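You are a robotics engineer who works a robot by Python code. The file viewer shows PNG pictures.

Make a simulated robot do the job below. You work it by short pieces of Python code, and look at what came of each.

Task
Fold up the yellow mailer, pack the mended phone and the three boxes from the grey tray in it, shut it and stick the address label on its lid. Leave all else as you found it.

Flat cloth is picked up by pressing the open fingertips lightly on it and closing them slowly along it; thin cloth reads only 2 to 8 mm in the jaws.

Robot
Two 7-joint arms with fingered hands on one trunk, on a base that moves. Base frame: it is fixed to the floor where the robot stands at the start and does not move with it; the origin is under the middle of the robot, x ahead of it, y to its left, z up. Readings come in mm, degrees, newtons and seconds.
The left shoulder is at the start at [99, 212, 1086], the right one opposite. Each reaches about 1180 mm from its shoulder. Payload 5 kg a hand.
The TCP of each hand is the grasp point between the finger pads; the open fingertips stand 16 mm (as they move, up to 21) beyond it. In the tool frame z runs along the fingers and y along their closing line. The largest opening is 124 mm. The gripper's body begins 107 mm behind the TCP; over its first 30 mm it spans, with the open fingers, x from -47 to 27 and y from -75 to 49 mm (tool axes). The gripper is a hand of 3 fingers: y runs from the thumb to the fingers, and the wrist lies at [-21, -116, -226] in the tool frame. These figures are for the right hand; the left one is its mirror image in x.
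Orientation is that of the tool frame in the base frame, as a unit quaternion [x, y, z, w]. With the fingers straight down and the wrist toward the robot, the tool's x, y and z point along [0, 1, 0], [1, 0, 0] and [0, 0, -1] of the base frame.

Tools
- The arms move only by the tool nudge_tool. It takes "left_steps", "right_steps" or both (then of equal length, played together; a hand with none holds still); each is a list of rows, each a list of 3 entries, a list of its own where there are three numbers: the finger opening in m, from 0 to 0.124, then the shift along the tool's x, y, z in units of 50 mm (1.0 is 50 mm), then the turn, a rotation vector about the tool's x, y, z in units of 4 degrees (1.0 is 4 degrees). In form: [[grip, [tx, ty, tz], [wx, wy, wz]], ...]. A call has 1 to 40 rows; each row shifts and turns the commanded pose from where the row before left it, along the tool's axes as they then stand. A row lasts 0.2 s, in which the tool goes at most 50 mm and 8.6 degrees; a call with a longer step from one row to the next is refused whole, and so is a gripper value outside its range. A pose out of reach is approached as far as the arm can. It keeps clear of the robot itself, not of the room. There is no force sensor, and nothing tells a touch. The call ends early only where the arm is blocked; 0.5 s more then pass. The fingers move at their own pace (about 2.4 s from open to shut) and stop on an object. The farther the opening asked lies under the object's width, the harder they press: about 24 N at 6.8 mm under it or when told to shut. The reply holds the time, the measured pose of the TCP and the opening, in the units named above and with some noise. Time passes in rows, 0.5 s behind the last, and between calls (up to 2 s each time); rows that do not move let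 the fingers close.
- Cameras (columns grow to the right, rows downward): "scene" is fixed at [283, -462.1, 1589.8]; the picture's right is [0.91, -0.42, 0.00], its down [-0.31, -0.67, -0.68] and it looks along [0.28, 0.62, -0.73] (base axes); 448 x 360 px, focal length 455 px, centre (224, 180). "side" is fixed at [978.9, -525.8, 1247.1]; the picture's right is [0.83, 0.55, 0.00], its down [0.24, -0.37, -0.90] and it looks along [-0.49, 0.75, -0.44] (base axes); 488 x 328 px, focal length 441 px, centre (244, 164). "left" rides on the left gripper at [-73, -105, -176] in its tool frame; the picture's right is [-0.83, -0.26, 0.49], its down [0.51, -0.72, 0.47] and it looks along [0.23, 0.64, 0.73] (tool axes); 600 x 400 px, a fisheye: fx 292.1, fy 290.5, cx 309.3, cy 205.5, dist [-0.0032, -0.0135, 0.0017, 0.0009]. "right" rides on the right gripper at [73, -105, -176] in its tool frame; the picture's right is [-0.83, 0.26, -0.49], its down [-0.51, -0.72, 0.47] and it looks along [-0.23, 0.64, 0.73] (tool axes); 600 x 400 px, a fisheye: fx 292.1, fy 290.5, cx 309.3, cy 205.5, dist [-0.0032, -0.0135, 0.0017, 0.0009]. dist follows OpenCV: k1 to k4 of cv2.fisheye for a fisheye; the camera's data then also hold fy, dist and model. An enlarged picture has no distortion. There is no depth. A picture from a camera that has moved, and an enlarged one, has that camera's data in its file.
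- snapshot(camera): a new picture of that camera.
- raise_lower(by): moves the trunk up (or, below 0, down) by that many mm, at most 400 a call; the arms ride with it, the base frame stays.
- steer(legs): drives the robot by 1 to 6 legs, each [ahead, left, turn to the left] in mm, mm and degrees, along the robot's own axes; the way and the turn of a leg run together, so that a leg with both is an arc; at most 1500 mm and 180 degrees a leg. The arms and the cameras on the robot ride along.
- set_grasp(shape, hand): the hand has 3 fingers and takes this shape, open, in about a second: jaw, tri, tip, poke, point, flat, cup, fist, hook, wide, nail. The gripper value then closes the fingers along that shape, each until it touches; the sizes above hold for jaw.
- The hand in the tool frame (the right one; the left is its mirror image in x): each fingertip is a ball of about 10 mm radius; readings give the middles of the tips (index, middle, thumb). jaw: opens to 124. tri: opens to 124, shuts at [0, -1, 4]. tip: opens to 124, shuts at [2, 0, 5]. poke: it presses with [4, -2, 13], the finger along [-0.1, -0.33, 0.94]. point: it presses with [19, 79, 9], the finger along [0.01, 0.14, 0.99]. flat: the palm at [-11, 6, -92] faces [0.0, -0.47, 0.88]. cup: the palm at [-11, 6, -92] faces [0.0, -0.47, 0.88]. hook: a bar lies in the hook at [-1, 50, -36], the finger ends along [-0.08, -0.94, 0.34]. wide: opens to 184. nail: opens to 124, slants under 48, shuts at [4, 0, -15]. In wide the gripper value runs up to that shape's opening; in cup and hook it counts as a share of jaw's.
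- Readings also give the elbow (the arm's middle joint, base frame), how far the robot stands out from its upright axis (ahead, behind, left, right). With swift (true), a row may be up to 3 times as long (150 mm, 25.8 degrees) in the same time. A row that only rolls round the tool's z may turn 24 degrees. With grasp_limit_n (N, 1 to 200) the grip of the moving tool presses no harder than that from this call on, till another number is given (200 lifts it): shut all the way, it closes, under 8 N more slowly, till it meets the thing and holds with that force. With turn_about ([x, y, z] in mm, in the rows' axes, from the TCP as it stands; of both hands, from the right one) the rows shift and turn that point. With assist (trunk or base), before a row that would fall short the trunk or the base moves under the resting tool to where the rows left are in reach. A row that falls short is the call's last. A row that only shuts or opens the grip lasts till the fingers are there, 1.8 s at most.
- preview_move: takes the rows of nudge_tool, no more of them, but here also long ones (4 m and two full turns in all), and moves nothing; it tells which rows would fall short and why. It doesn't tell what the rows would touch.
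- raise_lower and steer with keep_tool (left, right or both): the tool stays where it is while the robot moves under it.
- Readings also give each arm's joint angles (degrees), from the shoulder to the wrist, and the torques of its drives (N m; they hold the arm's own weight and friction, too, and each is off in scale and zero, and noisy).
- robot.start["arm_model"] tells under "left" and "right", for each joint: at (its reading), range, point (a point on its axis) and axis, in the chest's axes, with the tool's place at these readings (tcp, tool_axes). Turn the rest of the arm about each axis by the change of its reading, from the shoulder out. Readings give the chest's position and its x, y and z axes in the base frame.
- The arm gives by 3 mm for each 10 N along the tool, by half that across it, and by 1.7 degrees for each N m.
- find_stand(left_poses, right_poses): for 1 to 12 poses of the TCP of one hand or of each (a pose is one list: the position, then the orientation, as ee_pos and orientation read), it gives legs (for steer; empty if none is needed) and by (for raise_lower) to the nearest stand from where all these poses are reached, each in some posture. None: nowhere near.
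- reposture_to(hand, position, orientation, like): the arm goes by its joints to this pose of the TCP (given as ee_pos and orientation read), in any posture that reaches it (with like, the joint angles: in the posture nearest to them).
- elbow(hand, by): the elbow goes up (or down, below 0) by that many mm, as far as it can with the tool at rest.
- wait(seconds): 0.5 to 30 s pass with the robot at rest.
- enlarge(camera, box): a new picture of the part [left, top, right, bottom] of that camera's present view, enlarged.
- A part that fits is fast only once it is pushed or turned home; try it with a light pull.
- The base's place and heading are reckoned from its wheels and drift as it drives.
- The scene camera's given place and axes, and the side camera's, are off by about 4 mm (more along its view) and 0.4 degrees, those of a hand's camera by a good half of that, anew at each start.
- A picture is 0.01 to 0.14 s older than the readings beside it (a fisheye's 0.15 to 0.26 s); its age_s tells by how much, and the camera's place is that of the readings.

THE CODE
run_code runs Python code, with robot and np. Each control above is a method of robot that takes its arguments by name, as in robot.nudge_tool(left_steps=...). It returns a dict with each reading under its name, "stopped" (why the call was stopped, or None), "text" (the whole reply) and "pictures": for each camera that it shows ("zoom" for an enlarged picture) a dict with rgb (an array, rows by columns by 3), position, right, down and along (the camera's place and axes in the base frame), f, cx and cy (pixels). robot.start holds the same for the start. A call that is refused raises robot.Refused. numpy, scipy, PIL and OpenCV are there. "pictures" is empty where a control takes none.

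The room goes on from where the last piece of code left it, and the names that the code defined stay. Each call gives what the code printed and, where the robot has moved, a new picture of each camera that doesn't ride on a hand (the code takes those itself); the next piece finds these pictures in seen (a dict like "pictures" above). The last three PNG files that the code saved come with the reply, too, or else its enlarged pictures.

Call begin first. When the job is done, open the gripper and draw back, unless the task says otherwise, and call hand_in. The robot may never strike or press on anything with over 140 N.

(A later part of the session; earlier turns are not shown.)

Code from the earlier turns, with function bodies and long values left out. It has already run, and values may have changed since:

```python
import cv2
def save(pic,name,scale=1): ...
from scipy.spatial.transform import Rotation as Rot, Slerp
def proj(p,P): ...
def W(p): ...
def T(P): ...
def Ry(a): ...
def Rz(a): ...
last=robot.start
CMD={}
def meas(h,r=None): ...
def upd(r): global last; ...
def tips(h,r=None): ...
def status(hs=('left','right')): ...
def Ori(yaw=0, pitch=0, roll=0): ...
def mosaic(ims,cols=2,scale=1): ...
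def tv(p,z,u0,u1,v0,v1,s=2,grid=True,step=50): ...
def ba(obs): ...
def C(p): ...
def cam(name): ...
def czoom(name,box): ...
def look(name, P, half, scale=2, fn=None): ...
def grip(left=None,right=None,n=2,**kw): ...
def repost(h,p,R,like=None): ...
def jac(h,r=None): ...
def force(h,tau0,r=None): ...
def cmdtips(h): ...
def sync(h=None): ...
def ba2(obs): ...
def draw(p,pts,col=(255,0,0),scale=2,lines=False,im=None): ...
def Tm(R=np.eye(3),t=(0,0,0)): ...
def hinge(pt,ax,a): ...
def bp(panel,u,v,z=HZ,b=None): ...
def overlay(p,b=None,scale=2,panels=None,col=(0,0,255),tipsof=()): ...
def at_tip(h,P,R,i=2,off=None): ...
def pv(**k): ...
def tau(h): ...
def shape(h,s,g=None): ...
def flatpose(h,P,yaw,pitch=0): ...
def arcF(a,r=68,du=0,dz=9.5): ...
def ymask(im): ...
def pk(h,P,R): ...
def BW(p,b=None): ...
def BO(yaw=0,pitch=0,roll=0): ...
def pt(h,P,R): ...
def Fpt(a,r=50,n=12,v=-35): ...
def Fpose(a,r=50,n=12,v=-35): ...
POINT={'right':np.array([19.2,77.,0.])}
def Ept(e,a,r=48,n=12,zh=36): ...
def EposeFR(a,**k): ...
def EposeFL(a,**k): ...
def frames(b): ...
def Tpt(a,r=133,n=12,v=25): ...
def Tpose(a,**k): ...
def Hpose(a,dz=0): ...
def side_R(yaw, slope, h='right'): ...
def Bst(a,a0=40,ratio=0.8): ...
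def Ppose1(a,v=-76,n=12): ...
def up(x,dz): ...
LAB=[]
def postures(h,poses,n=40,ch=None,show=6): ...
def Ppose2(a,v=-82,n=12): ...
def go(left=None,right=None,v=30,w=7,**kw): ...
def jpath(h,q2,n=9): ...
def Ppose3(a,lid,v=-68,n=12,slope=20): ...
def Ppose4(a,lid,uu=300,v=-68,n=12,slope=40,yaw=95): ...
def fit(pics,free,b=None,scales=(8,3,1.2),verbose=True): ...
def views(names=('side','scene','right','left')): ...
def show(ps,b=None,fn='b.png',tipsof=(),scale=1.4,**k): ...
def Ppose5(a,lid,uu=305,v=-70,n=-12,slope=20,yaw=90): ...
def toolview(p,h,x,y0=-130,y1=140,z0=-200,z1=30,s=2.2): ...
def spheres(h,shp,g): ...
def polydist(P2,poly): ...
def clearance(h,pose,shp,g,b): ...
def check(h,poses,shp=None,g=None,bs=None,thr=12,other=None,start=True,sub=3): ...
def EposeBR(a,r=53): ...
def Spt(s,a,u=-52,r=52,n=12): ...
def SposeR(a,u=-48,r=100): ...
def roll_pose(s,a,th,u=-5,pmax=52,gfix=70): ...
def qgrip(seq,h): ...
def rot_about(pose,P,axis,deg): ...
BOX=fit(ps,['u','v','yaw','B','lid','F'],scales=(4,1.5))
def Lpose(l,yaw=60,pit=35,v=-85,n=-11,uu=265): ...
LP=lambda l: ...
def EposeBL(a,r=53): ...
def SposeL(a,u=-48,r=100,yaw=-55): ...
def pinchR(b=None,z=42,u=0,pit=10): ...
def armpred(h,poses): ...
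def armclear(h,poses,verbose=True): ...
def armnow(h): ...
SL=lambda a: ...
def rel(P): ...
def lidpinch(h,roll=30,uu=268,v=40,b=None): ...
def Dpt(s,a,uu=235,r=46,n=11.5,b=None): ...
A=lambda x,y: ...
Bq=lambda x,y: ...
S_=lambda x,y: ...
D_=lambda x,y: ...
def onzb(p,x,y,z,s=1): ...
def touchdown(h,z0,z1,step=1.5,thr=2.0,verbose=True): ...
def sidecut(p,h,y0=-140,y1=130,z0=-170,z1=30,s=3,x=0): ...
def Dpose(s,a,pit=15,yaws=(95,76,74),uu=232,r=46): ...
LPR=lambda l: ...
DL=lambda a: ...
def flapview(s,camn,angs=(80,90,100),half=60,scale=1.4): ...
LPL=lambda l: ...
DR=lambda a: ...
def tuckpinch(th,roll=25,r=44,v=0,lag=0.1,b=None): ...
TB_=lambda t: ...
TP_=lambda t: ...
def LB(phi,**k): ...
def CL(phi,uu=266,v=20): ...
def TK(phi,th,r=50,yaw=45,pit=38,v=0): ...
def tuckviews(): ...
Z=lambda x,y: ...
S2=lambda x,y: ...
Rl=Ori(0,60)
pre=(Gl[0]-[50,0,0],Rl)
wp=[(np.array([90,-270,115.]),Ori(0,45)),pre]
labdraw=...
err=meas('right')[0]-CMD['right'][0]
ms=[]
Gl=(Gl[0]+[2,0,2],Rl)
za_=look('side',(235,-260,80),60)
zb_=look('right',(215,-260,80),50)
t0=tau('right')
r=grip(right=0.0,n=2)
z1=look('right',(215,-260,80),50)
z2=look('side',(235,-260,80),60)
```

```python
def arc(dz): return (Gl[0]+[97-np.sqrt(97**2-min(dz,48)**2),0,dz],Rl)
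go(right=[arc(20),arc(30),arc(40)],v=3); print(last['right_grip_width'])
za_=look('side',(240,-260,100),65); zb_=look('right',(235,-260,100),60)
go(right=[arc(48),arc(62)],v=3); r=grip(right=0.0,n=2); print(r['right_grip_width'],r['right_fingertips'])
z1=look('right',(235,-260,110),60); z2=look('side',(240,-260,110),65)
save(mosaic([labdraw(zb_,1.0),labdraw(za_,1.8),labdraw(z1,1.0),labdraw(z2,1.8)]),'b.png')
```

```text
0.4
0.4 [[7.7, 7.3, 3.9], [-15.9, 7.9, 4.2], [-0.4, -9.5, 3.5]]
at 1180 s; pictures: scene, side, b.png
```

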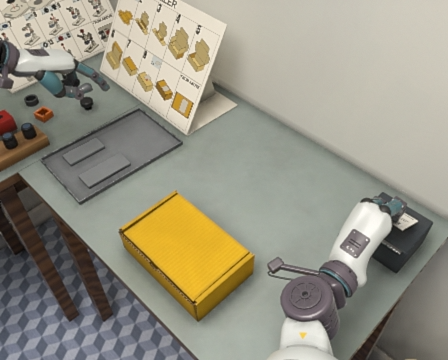

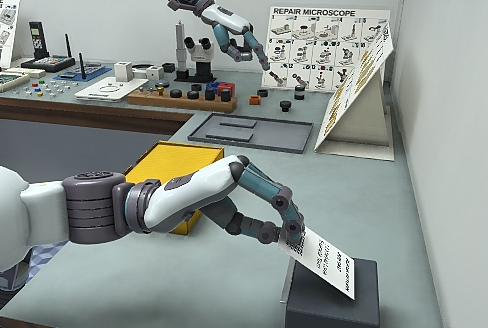

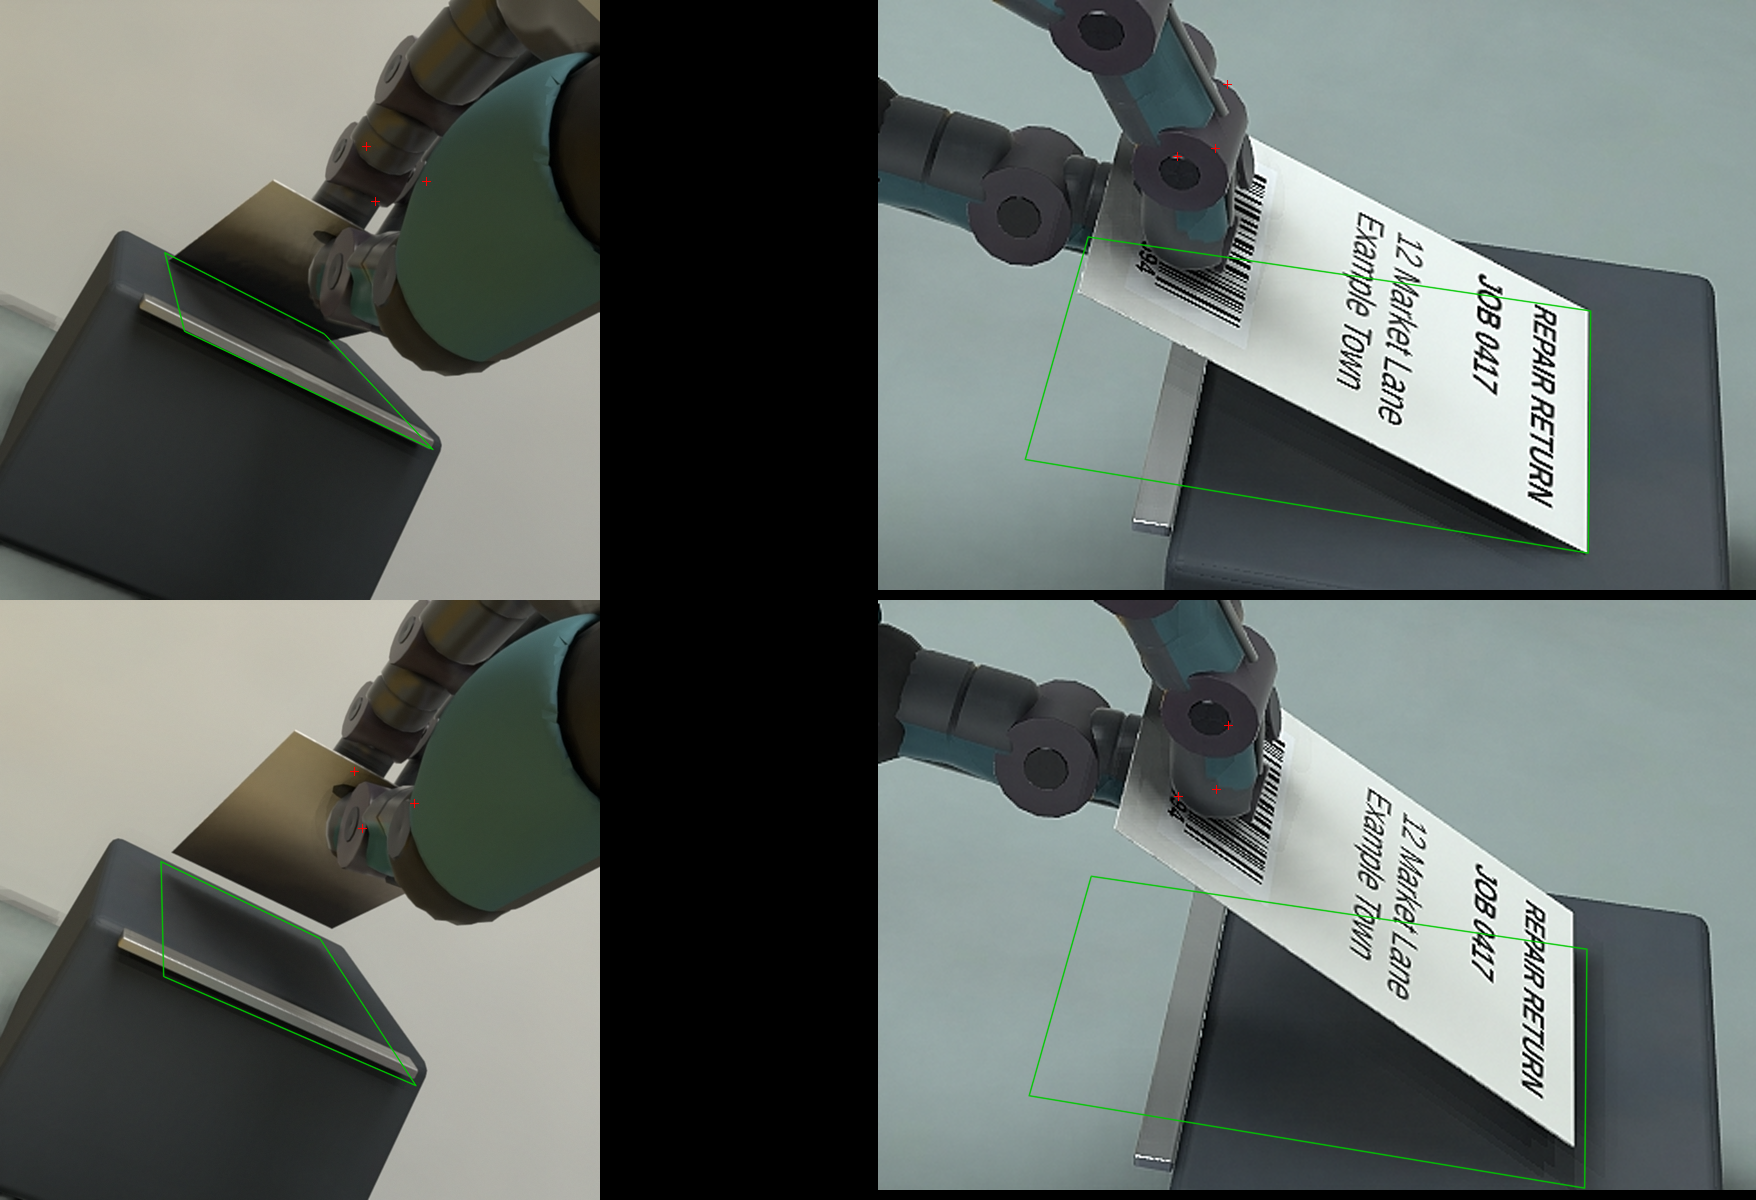

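```python
from scipy.optimize import least_squares
LC={'nL':(-57.15,38.1),'nR':(-57.15,-38.1),'fR':(57.15,-38.1),'fL':(57.15,38.1)}
def labfit(obs,c0,R0):
    def res(x):
        R=Rot.from_rotvec(x[3:]).as_matrix()@R0
        return np.concatenate([proj(p,W(c0+x[:3]+R@np.r_[LC[k],0]))-[a,b_] for p,k,a,b_ in obs])
    s=least_squares(res,np.zeros(6)); print('res px',np.abs(s.fun).max().round(1))
    return c0+s.x[:3],Rot.from_rotvec(s.x[3:]).as_matrix()@R0
obs=[(z1,'nL',295,131),(z1,'fL',173,252),(z1,'fR',332,328),(z2,'nR',237/1.8,228/1.8),(z2,'fL',695/1.8,313/1.8),(z2,'fR',697/1.8,546/1.8)]
c,RL_=labfit(obs,np.array([246,-260,118.]),Ry(30))
pm,Rm=meas('right'); LT=(Rm.T@(c-pm),Rm.T@RL_); print(c.round(1),Rot.from_matrix(RL_).as_euler('ZYX',degrees=True).round(1),LT[0].round(1),LT[1].round(3))
def labnow():
    pm,Rm=meas('right'); c=pm+Rm@LT[0]; R=Rm@LT[1]; return [c+R@np.r_[LC[k],0] for k in LC]
ps=views(('side','scene','left')); b=fit(ps,['B','F','u','v','yaw'],scales=(6,3,1.2))
zt=look('scene',BW((0,0,70)),110)
save(mosaic([overlay(zt,b,scale=1.9,panels=['lid','sL','sR','F']),tv(zt,70,-150,40,-130,140,s=3.2,step=25)]),'b.png')
```

```text
res px 6.8
[ 246.8 -259.9  116.1] [ 0.2 33.  -2.3] [-2.5 -2.1 44. ] [[ 0.    1.    0.04]
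 [-0.05 -0.04  1.  ]
 [ 1.   -0.01  0.05]]
{'B': 90.4, 'F': 85.8, 'u': -60.0, 'v': 6.5, 'yaw': -0.2} inliers 0.48
at 1180 s; pictures: b.png
```

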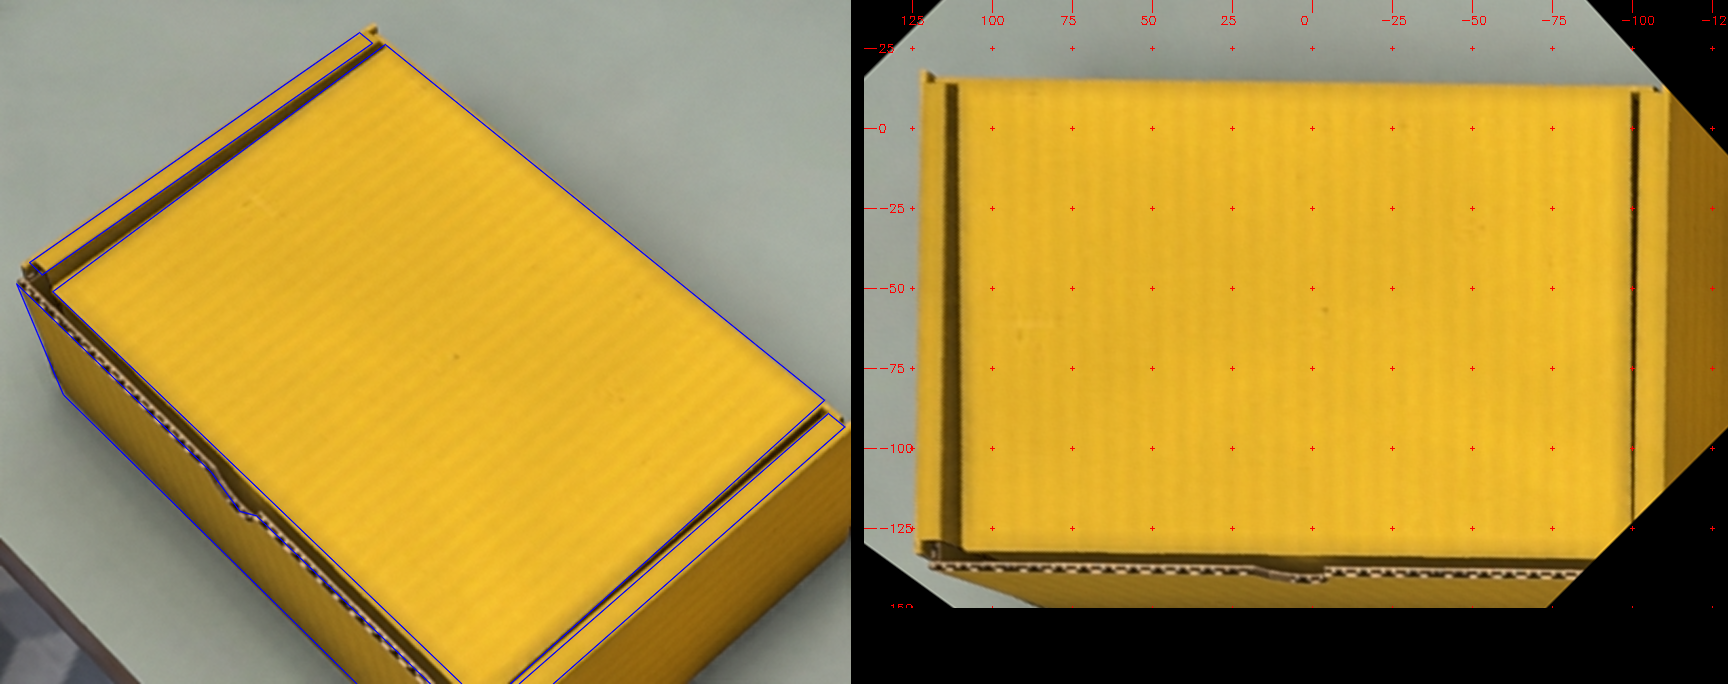

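```python
BOX.update(u=-60.2,v=5.5,yaw=-0.7,B=90.3,F=86,lid=92.2)
FE=np.array([-3.0,-15.3,71.8]); YAW=-0.7
def labpose(sig,dz=0,off=(0,0,0)):
    RLb=Rz(YAW)@Ry(sig); c=FE+np.array(off)+[0,0,dz]-RLb@np.array([57.15,0,0]); R=RLb@LT[1].T
    return (c-R@LT[0],R)
wp=[(np.array([195,-255,165.]),Rl),(np.array([30,-150,165.]),Rl),labpose(28,40),labpose(20,16)]
for x in wp+[labpose(15,0)]: print(x[0].round(),np.degrees(np.arccos(-x[1][2,2])).round(1))
check('right',wp+[labpose(15,0)],thr=25); armclear('right',wp+[labpose(15,0)])
if pv(right=wp+[labpose(15,0)]):
    go(right=wp[:1],v=10)
    go(right=wp[1:3],v=15,w=3); armnow('right'); go(right=wp[3:],v=8,w=2); armnow('right')
    robot.wait(seconds=0.5); grip(right=0.0,n=1); status(('right',))
    z1=look('right',(-50,-15,95),70); z2=look('side',(-55,-15,95),75); z3=look('scene',(-50,-15,90),80)
    L=labnow(); save(mosaic([labdraw(z1,1.2,L),labdraw(z2,1.9,L),labdraw(z3,1.9,L)]),'b.png')
```

```text
[ 195. -255.  165.] 60.0
[  30. -150.  165.] 60.0
[-92. -12. 159.] 65.0
[-98. -12. 122.] 73.0
[-101.  -11.   98.] 78.0
right clearances <25: {'F': (-2.1, 'thb1', 4), 'lid': (5.5, 'thb2', 4), 'tuck': (5.6, 'thb2', 4)}
right arm clearance (98, 'table', 0.62, 0) joint margin 18 end q [ 35.  33. -66. 112. -94. -73. 106.] elbow [-537. -418.   95.]
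every row is in reach
right arm now (164, 'table', 1) [ 37.  35. -61. 126. -71. -70.  86.] elbow [-524. -431.  105.] wrist [-348.  -27.  147.]
right arm now (126, 'table', 1) [ 35.  35. -64. 118. -86. -71.  99.] elbow [-535. -429.  101.] wrist [-350.  -27.   75.]
right pos [-101.25  -12.94  122.2 ] err [-3.14 -1.41 -0.1 ] rerr [ 0.07 -0.21  0.23] grip 0.8 jaw
   joints [35.2, 34.6, -64.3, 118.2, -85.8, -70.6, 98.7] elbow [-537. -427.  101.]
at 1190 s; pictures: scene, side, b.png
```

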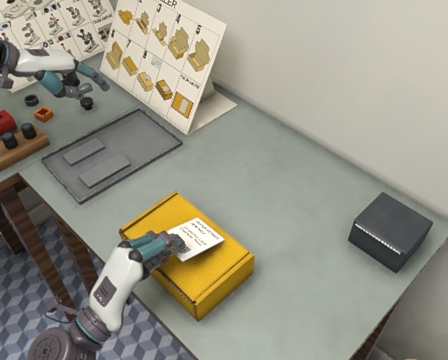

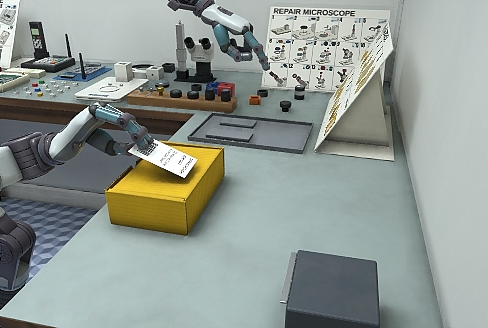

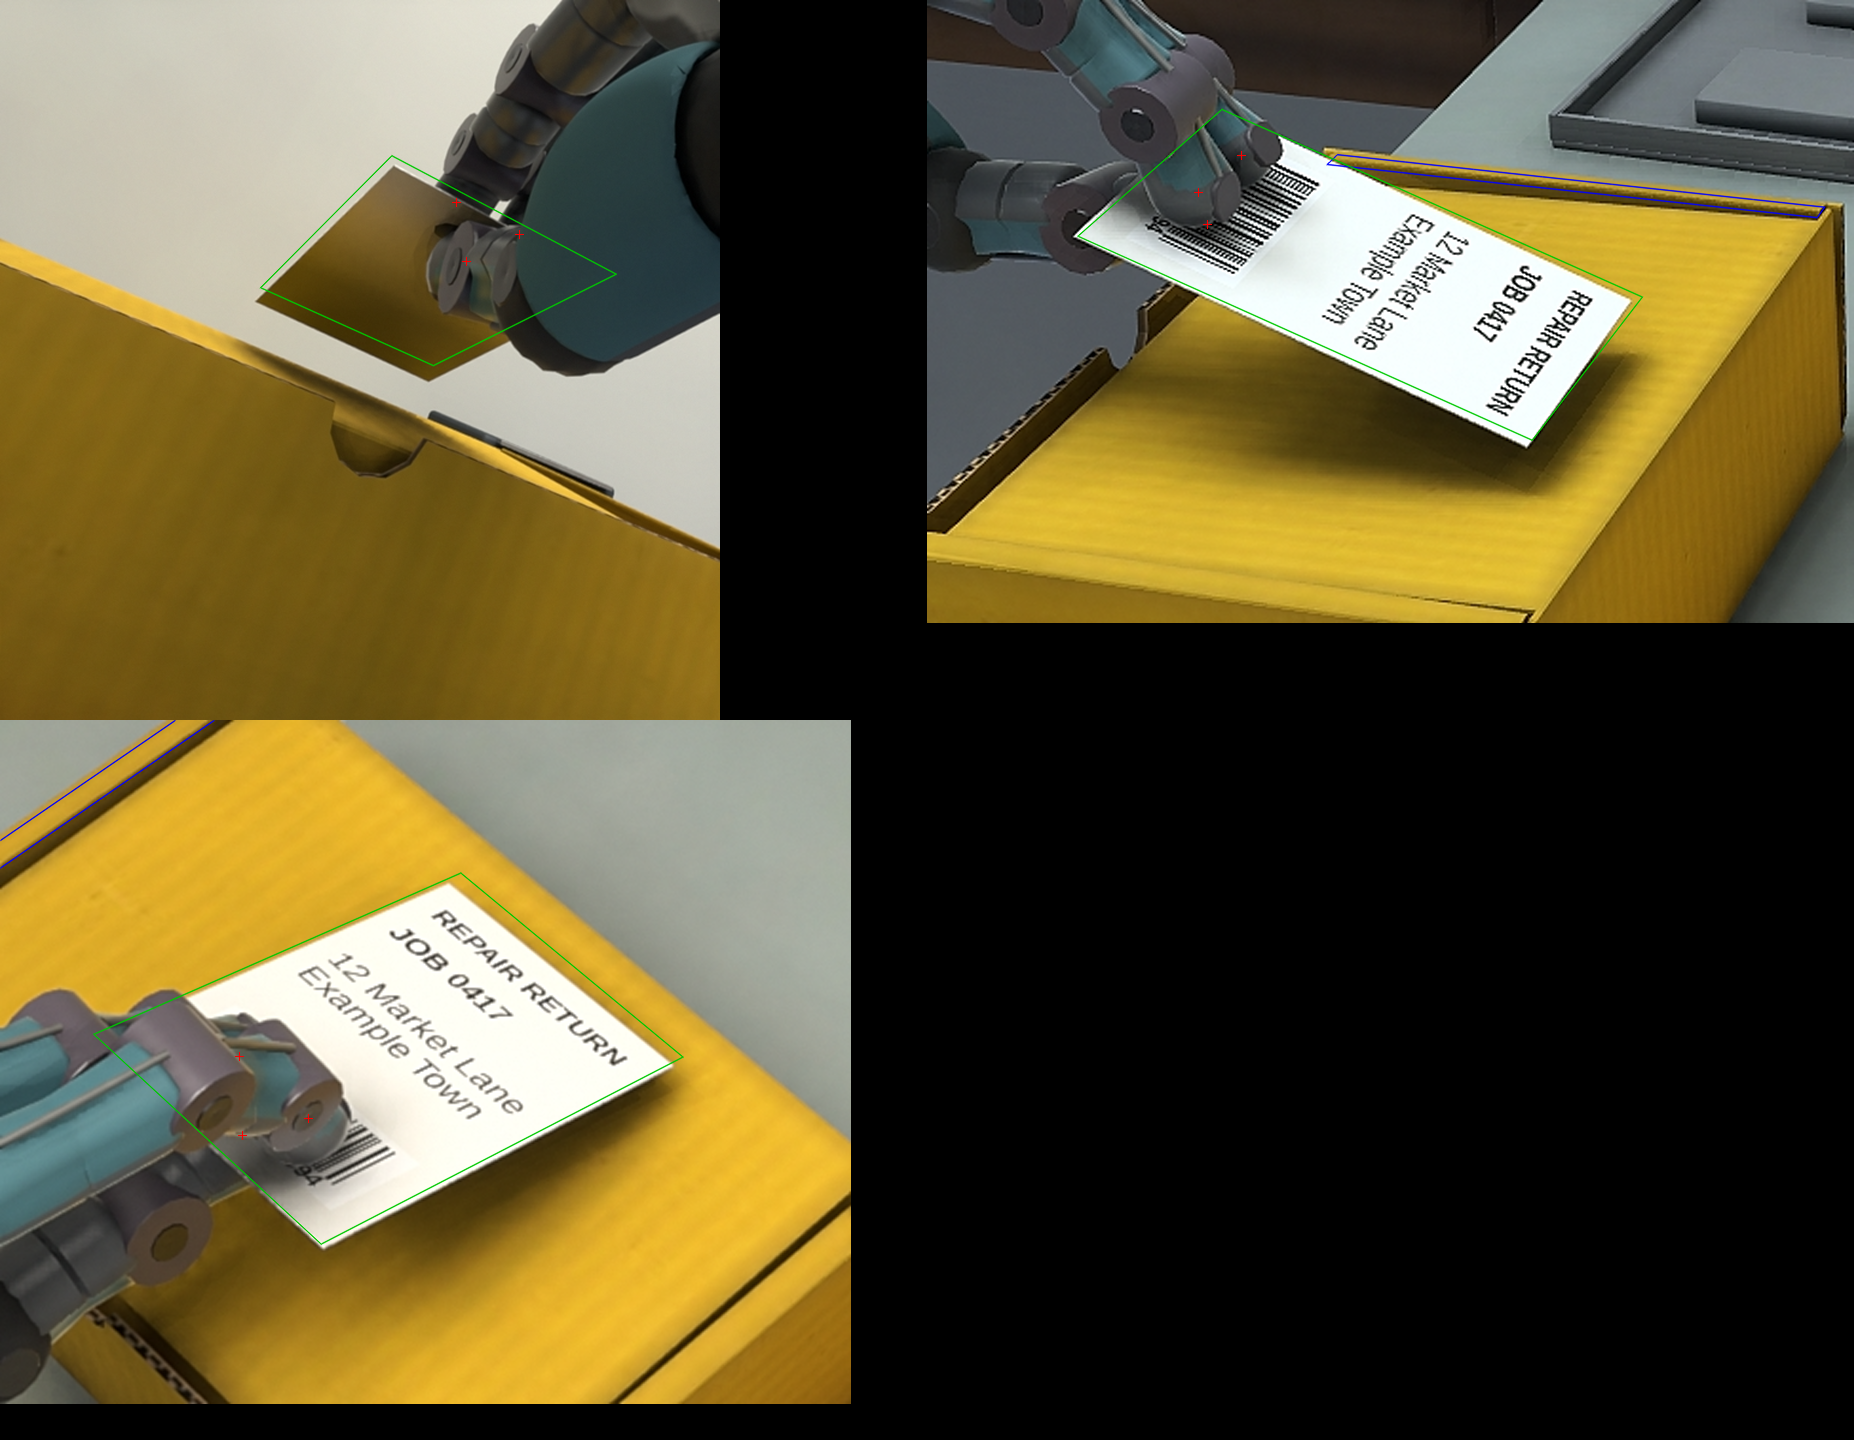

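```python
print(LT, FE)
status()
```

```text
(array([-2.48, -2.07, 44.02]), array([[ 0.  ,  1.  ,  0.04],
       [-0.05, -0.04,  1.  ],
       [ 1.  , -0.  ,  0.05]])) [ -3.  -15.3  71.8]
left pos [-20.33 420.07 166.4 ] err [-0.33  0.07 -3.6 ] rerr [ 0.11  0.26 -0.11] grip 0.1 point
   joints [115.1, 78.6, -109.4, 120.2, 37.5, -45.7, 65.8] elbow [-510.  702.  493.]
right pos [-101.25  -12.94  122.2 ] err [-3.14 -1.41 -0.1 ] rerr [ 0.07 -0.21  0.23] grip 0.8 jaw
   joints [35.2, 34.6, -64.3, 118.2, -85.8, -70.6, 98.7] elbow [-537. -427.  101.]
at 1190 s; pictures: none, as the robot has not moved
```

```python
L=labnow(); print(np.array(L).round(1)); print(tips('right').round(1))
z1=look('side',(-70,-10,85),110); z2=look('scene',(-70,-10,85),130)
save(z1,'a.png',2); save(z2,'b.png',2)
r=robot.snapshot(camera='right'); save(r['pictures']['right'],'c.png',2)
```

```text
[[-113.2   22.6  126.8]
 [-113.9  -53.6  126.7]
 [  -6.3  -54.4   88. ]
 [  -5.7   21.8   88.1]]
[[ -95.2   -5.6  128.4]
 [ -95.4  -28.7  128.7]
 [-102.1  -12.8  112.6]]
at 1190 s; pictures: a.png, b.png, c.png
```

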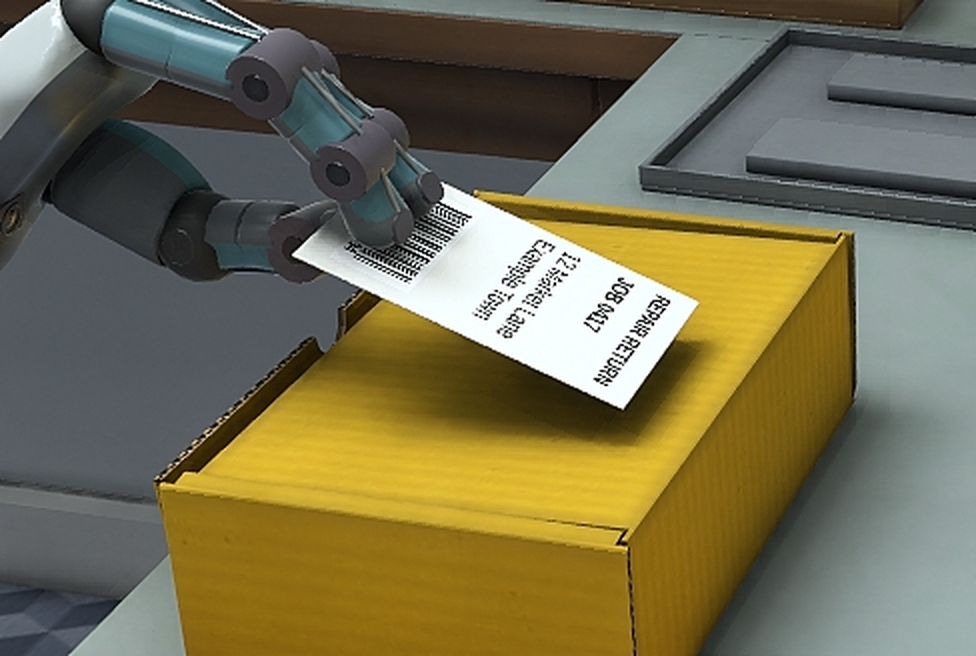

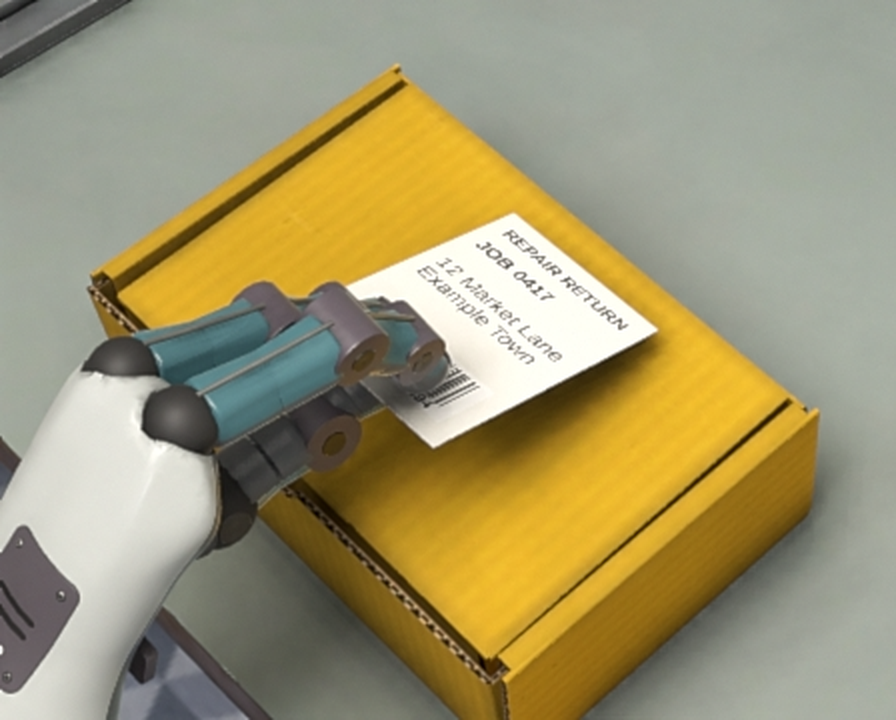

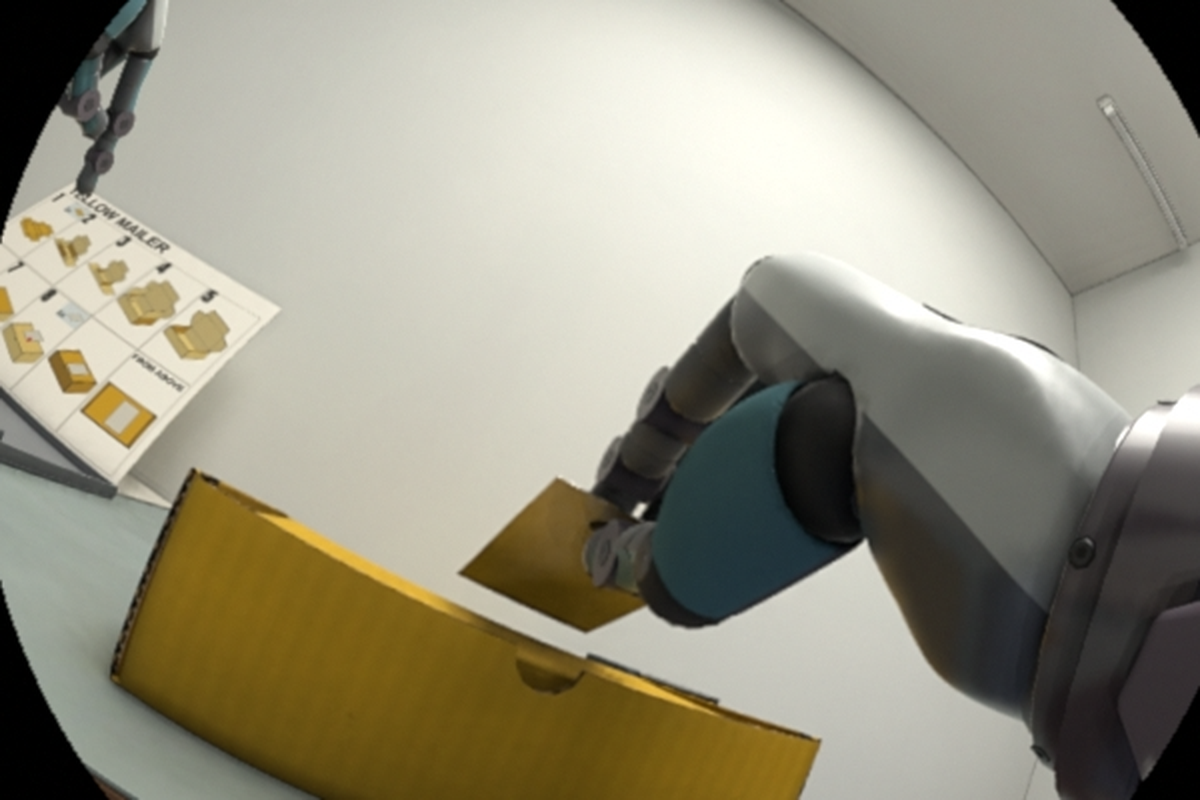

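```python
print(LC)
ks=list(LC)
pm,Rm=meas('right'); c0=pm+Rm@LT[0]; R0=Rm@LT[1]
# order: near-left, near-right, far-right, far-left
obs=[(z1,ks[1],292/2,254/2),(z1,ks[2],626/2,408/2),(z1,ks[3],698/2,302/2),(z1,ks[0],441/2,181/2),(z2,ks[3],514/2,213/2),(z2,ks[2],658/2,329/2),(z2,ks[1],434/2,447/2)]
c1,R1=labfit(obs,c0,R0)
print(c0.round(1),c1.round(1)); print(Rot.from_matrix(R0).as_euler('ZYX',degrees=True).round(1),Rot.from_matrix(R1).as_euler('ZYX',degrees=True).round(1))
print(np.array([c1+R1@np.r_[LC[k],0] for k in LC]).round(1))
im1=labdraw(z1,2,[c1+R1@np.r_[LC[k],0] for k in LC]) if 'labdraw' in globals() else None
save(overlay(z1,scale=2),'a.png'); save(overlay(z2,scale=2),'b.png')
```

```text
{'nL': (-57.15, 38.1), 'nR': (-57.15, -38.1), 'fR': (57.15, -38.1), 'fL': (57.15, 38.1)}
res px 15.1
[-59.8 -15.9 107.4] [-59.3 -12.8 103.2]
[-0.4 19.8  0.1] [-2.5 19.4 -1.7]
[[-111.9   27.6  121.1]
 [-114.4  -48.5  123.3]
 [  -6.7  -53.2   85.3]
 [  -4.2   23.    83.1]]
at 1190 s; pictures: a.png, b.png
```

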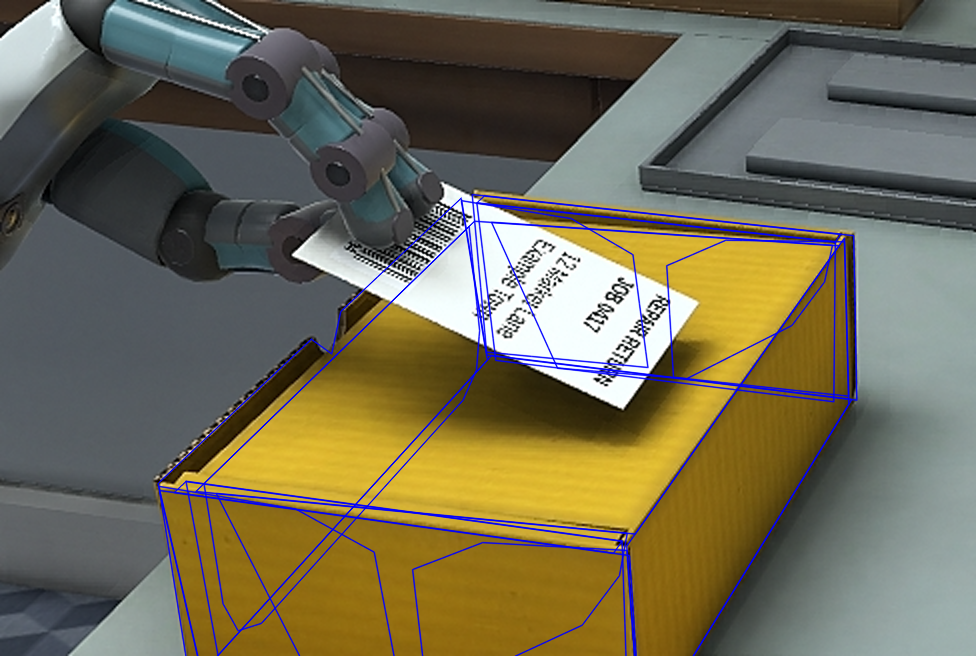

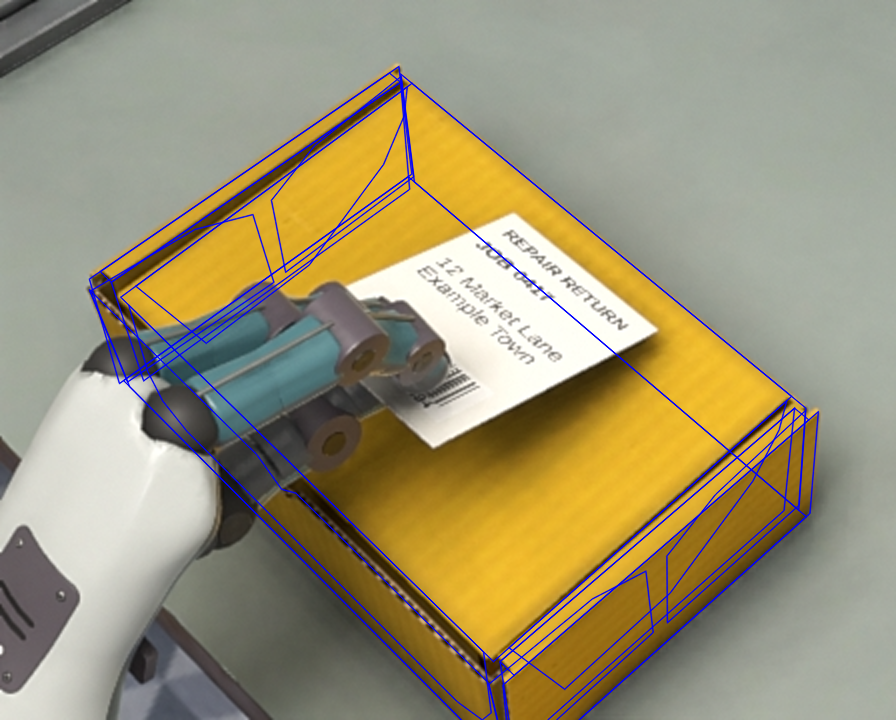

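```python
obs2=[o for o in obs if not(o[0] is z1 and o[1]=='nL')]
c1,R1=labfit(obs2,c0,R0)
print(c0.round(1),c1.round(1)); print(Rot.from_matrix(R0).as_euler('ZYX',degrees=True).round(1),Rot.from_matrix(R1).as_euler('ZYX',degrees=True).round(1))
print(np.array([c1+R1@np.r_[LC[k],0] for k in LC]).round(1))
LT_old=LT
LT=(Rm.T@(c1-pm),Rm.T@R1)
print(LT[0].round(1))
for sig in (20,18,17,16,15):
    p,R=labpose(sig,0); print(sig,p.round(1)); check('right',[(p,R)],start=False,thr=15); pv(right=[(p,R)])
print(POINT)
```

```text
res px 0.8
[-59.8 -15.9 107.4] [-61.5 -15.9 106.7]
[-0.4 19.8  0.1] [ 1.1 21.5  0.2]
[[-115.3   21.1  127.8]
 [-113.9  -55.1  127.5]
 [  -7.6  -53.    85.6]
 [  -9.    23.2   85.9]]
[-2.6 -3.2 42.6]
20 [-96.7 -10.4 105.8]
right clearances <15: {'F': (7.2, 'thb1', 0), 'lid': (14.6, 'thb1', 0), 'tuck': (14.6, 'thb1', 0)}
every row is in reach
18 [-97.9 -10.4 102.5]
right clearances <15: {'F': (2.5, 'thb1', 0), 'lid': (10.4, 'thb1', 0), 'tuck': (10.4, 'thb1', 0)}
every row is in reach
17 [-98.4 -10.4 100.8]
right clearances <15: {'F': (0.1, 'thb1', 0), 'lid': (8.3, 'thb1', 0), 'tuck': (8.3, 'thb1', 0)}
every row is in reach
16 [-98.9 -10.3  99.1]
right clearances <15: {'F': (-2.2, 'thb1', 0), 'lid': (6.3, 'thb2', 0), 'tuck': (6.3, 'thb1', 0)}
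every row is in reach
15 [-99.3 -10.3  97.5]
right clearances <15: {'F': (-4.5, 'thb1', 0), 'lid': (4.1, 'thb2', 0), 'tuck': (4.4, 'thb1', 0)}
every row is in reach
{'right': array([19.2, 77. ,  0. ]), 'left': array([-19.2,  77. ,   0. ])}
at 1190 s; pictures: scene, side
```

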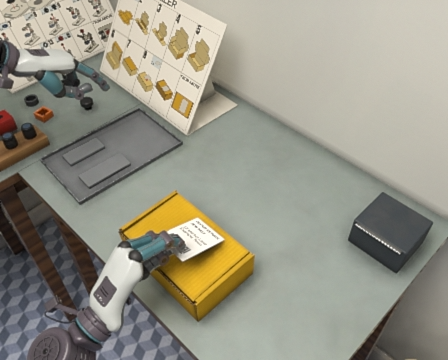

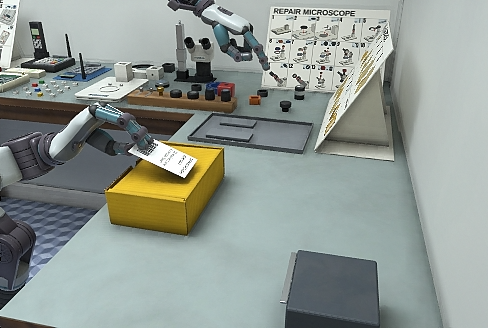

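```python
pR,RR=labpose(20,0,(3,1.4,0))
for yaw,pit in ((-88,10),(-88,20),(-100,15),(-110,15)):
    Rl=BO(yaw,pit)
    path=[pt('left',(-10,150,190),Rl),pt('left',(-8,-15,130),Rl),pt('left',(-8,-15,86),Rl)]
    print(yaw,pit); check('left',path,thr=40,other=((pR,RR),'jaw',0.0)); armclear('left',path); pv(left=path)
```

```text
-88 10
left clearances <40: {'B': (14.9, 'idxtip', 2), 'lid': (5.1, 'idxtip', 2)}
left arm clearance (208, 'card2', 1, 2) joint margin 26 end q [ 105.   40. -106.   90.  129.  -37.  -65.] elbow [-252.  519.  436.]
every row is in reach
-88 20
left clearances <40: {'B': (15.0, 'idxtip', 2), 'lid': (5.2, 'idxtip', 2), 'BL': (33.7, 'thb1', 2), 'dL': (29.1, 'thb1', 2), 'L': (32.0, 'thb1', 2), 'sL': (29.4, 'thb1', 2), 'iL': (29.4, 'thb1', 2)}
left arm clearance (168, 'tray', 1, 2) joint margin 20 end q [ 97.  42. -99.  87. 140. -38. -80.] elbow [-272.  531.  390.]
every row is in reach
-100 15
left clearances <40: {'B': (15.1, 'idxtip', 2), 'lid': (5.2, 'idxtip', 2), 'dL': (38.3, 'thb1', 2), 'sL': (39.9, 'thb1', 2), 'iL': (39.9, 'thb1', 2)}
left arm clearance (157, 'card2', 1, 2) joint margin 23 end q [ 100.   36. -100.   79.  138.  -51.  -84.] elbow [-239.  490.  402.]
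every row is in reach
-110 15
left clearances <40: {'B': (15.2, 'idxtip', 2), 'lid': (5.2, 'idxtip', 2)}
left arm clearance (127, 'card3', 1, 1) joint margin 22 end q [100.  31. -99.  71. 140. -62. -92.] elbow [-219.  452.  396.]
every row is in reach
at 1190 s; pictures: scene, side
```

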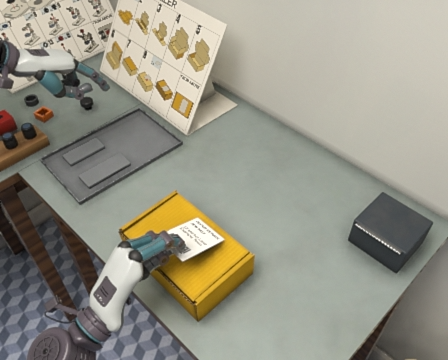

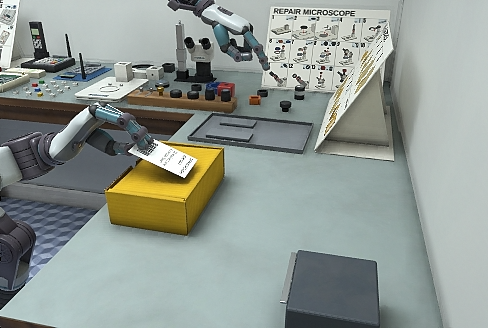

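```python
Rl=BO(-88,10)
go(left=[pt('left',(-10,150,190),Rl),pt('left',(-6,-10,135),Rl)],v=30)
go(right=[labpose(20,5,(3,1.4,0))],v=4,w=1)
robot.wait(seconds=0.5); grip(right=0.0,n=1)
status(); print(np.array(labnow()).round(1)); print(tips('left').round(1))
def labdraw(z,sc,L=None):
    im=cv2.resize(z['rgb'],None,fx=sc,fy=sc,interpolation=cv2.INTER_CUBIC); uv=proj(z,W(np.array(L)))*sc
    cv2.polylines(im,[np.int32(uv*16)],True,(0,200,0),1,cv2.LINE_AA,4)
    for h in ('left','right'): draw(z,tips(h),scale=sc,im=im)
    return im
z1=look('side',(-60,-10,85),100); z2=look('scene',(-60,-10,85),120); z3=look('left',(-50,-15,80),90)
save(labdraw(z1,2,labnow()),'a.png'); save(labdraw(z2,2,labnow()),'b.png'); save(labdraw(z3,2,labnow()),'c.png')
```

```text
left pos [ 10.45  65.31 118.3 ] err [-1.02 -0.93 -3.33] rerr [-0.04 -0.   -0.14] grip 0.1 point
   joints [108.6, 41.2, -104.9, 92.3, 128.4, -39.9, -62.3] elbow [-256.  525.  457.]
right pos [-97.37 -11.04 109.1 ] err [-3.63 -2.07 -1.66] rerr [ 0.15 -0.29 -0.02] grip 0.3 jaw
   joints [35.1, 32.8, -64.5, 115.0, -88.9, -72.1, 100.5] elbow [-537. -416.   91.]
[[-110.6   23.4  114.3]
 [-111.5  -52.8  114.1]
 [  -3.9  -54.    75.5]
 [  -3.    22.2   75.7]]
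[[ -6.9 -11.4 131.9]
 [ 24.6  86.5 184.7]
 [-11.4  34.4 157.7]]
at 1196 s; pictures: scene, side, a.png, b.png, c.png
```

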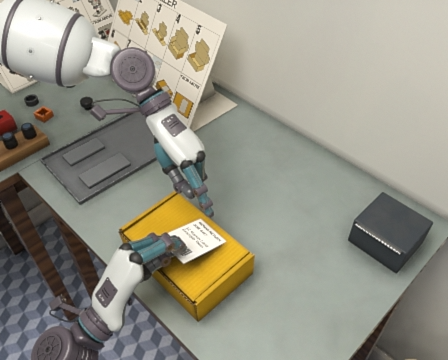

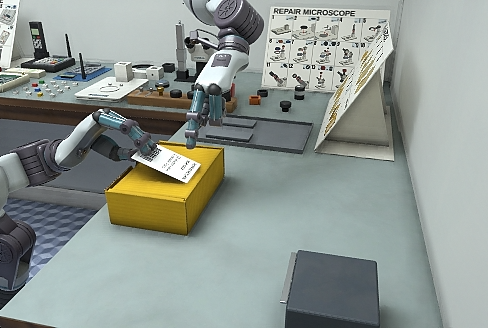

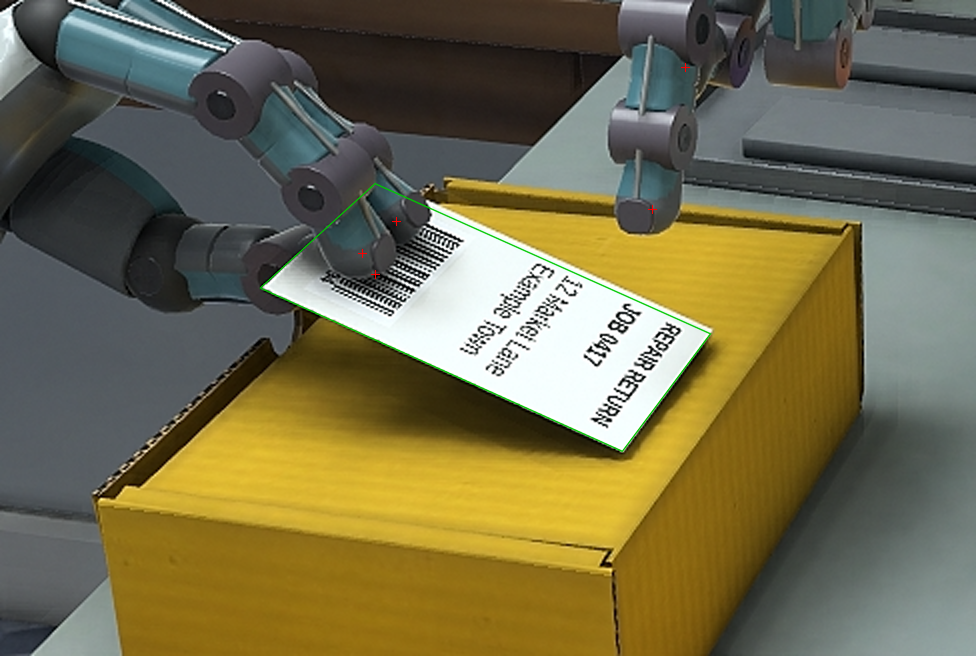

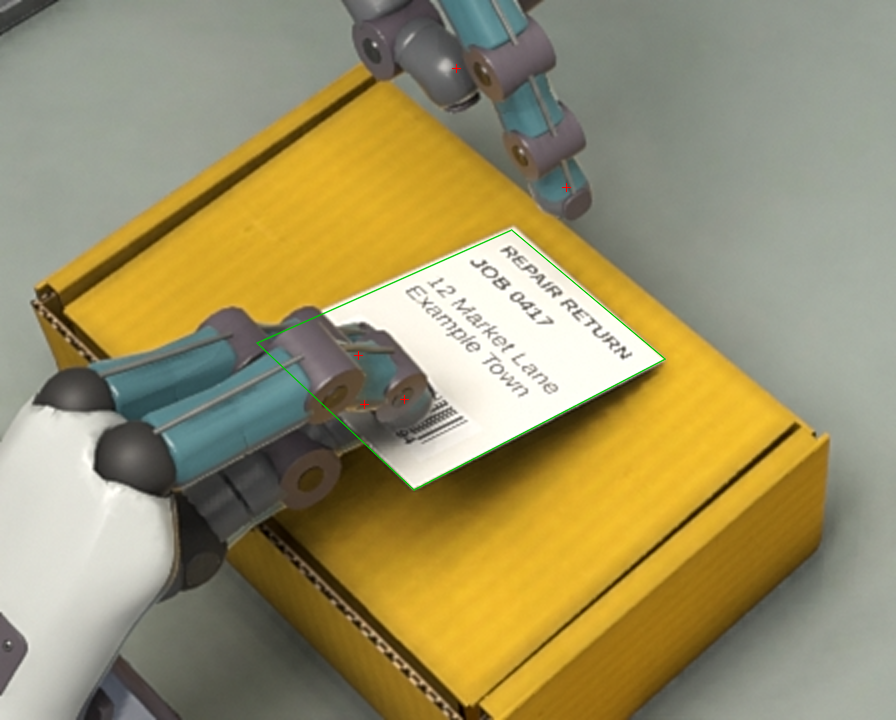

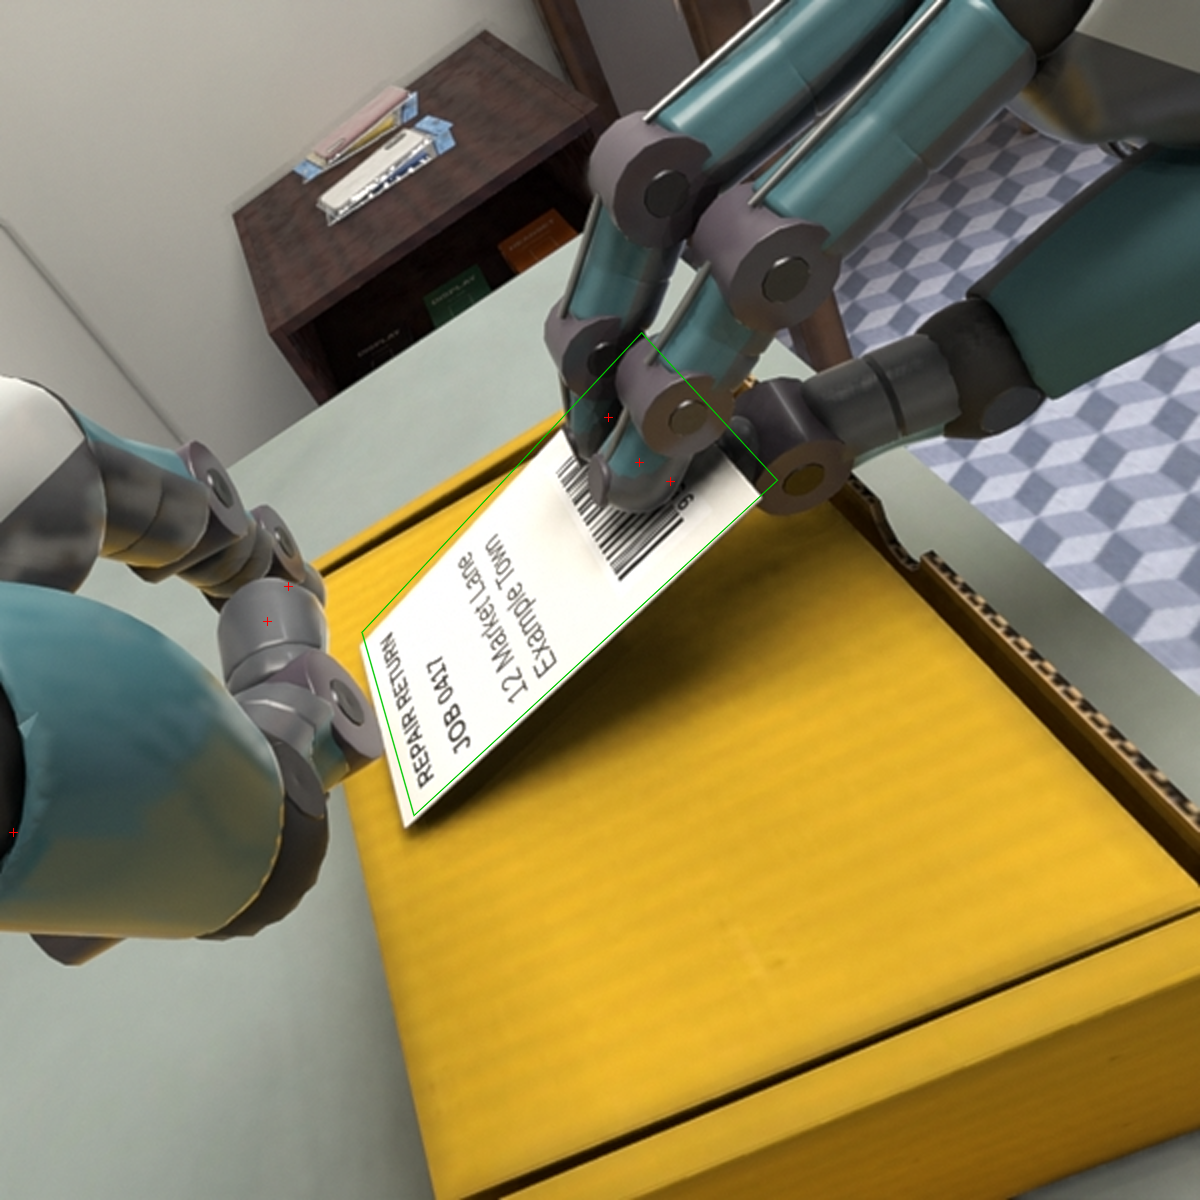

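```python
go(right=[labpose(20,1.5,(3.3,1.8,0))],v=2,w=1)
go(left=[pt('left',(-7,-14,98),Rl)],v=10)
grip(right=0.0,n=2)
status(); print(np.array(labnow()).round(1)); print(tips('left').round(1))
z1=look('side',(-30,-15,80),60); z2=look('scene',(-30,-15,80),70); z3=look('left',(-30,-15,80),60)
save(labdraw(z1,2,labnow()),'a.png'); save(labdraw(z2,2,labnow()),'b.png'); save(z3,'c.png',1.5)
```

```text
left pos [ 9.24 61.07 81.5 ] err [-1.24 -1.17 -3.13] rerr [-0.04 -0.   -0.14] grip 0.1 point
   joints [105.7, 40.0, -105.2, 90.5, 128.1, -38.2, -64.4] elbow [-252.  520.  437.]
right pos [-96.2  -10.73 106.1 ] err [-2.75 -2.15 -1.16] rerr [ 0.15 -0.29 -0.02] grip 0.3 jaw
   joints [35.1, 32.6, -64.5, 114.4, -89.2, -72.1, 100.9] elbow [-538. -415.   91.]
[[-109.4   23.7  111.3]
 [-110.4  -52.4  111.1]
 [  -2.8  -53.7   72.5]
 [  -1.8   22.5   72.7]]
[[ -8.1 -15.7  95.1]
 [ 23.4  82.3 147.9]
 [-12.6  30.1 120.9]]
at 1199 s; pictures: scene, side, a.png, b.png, c.png
```

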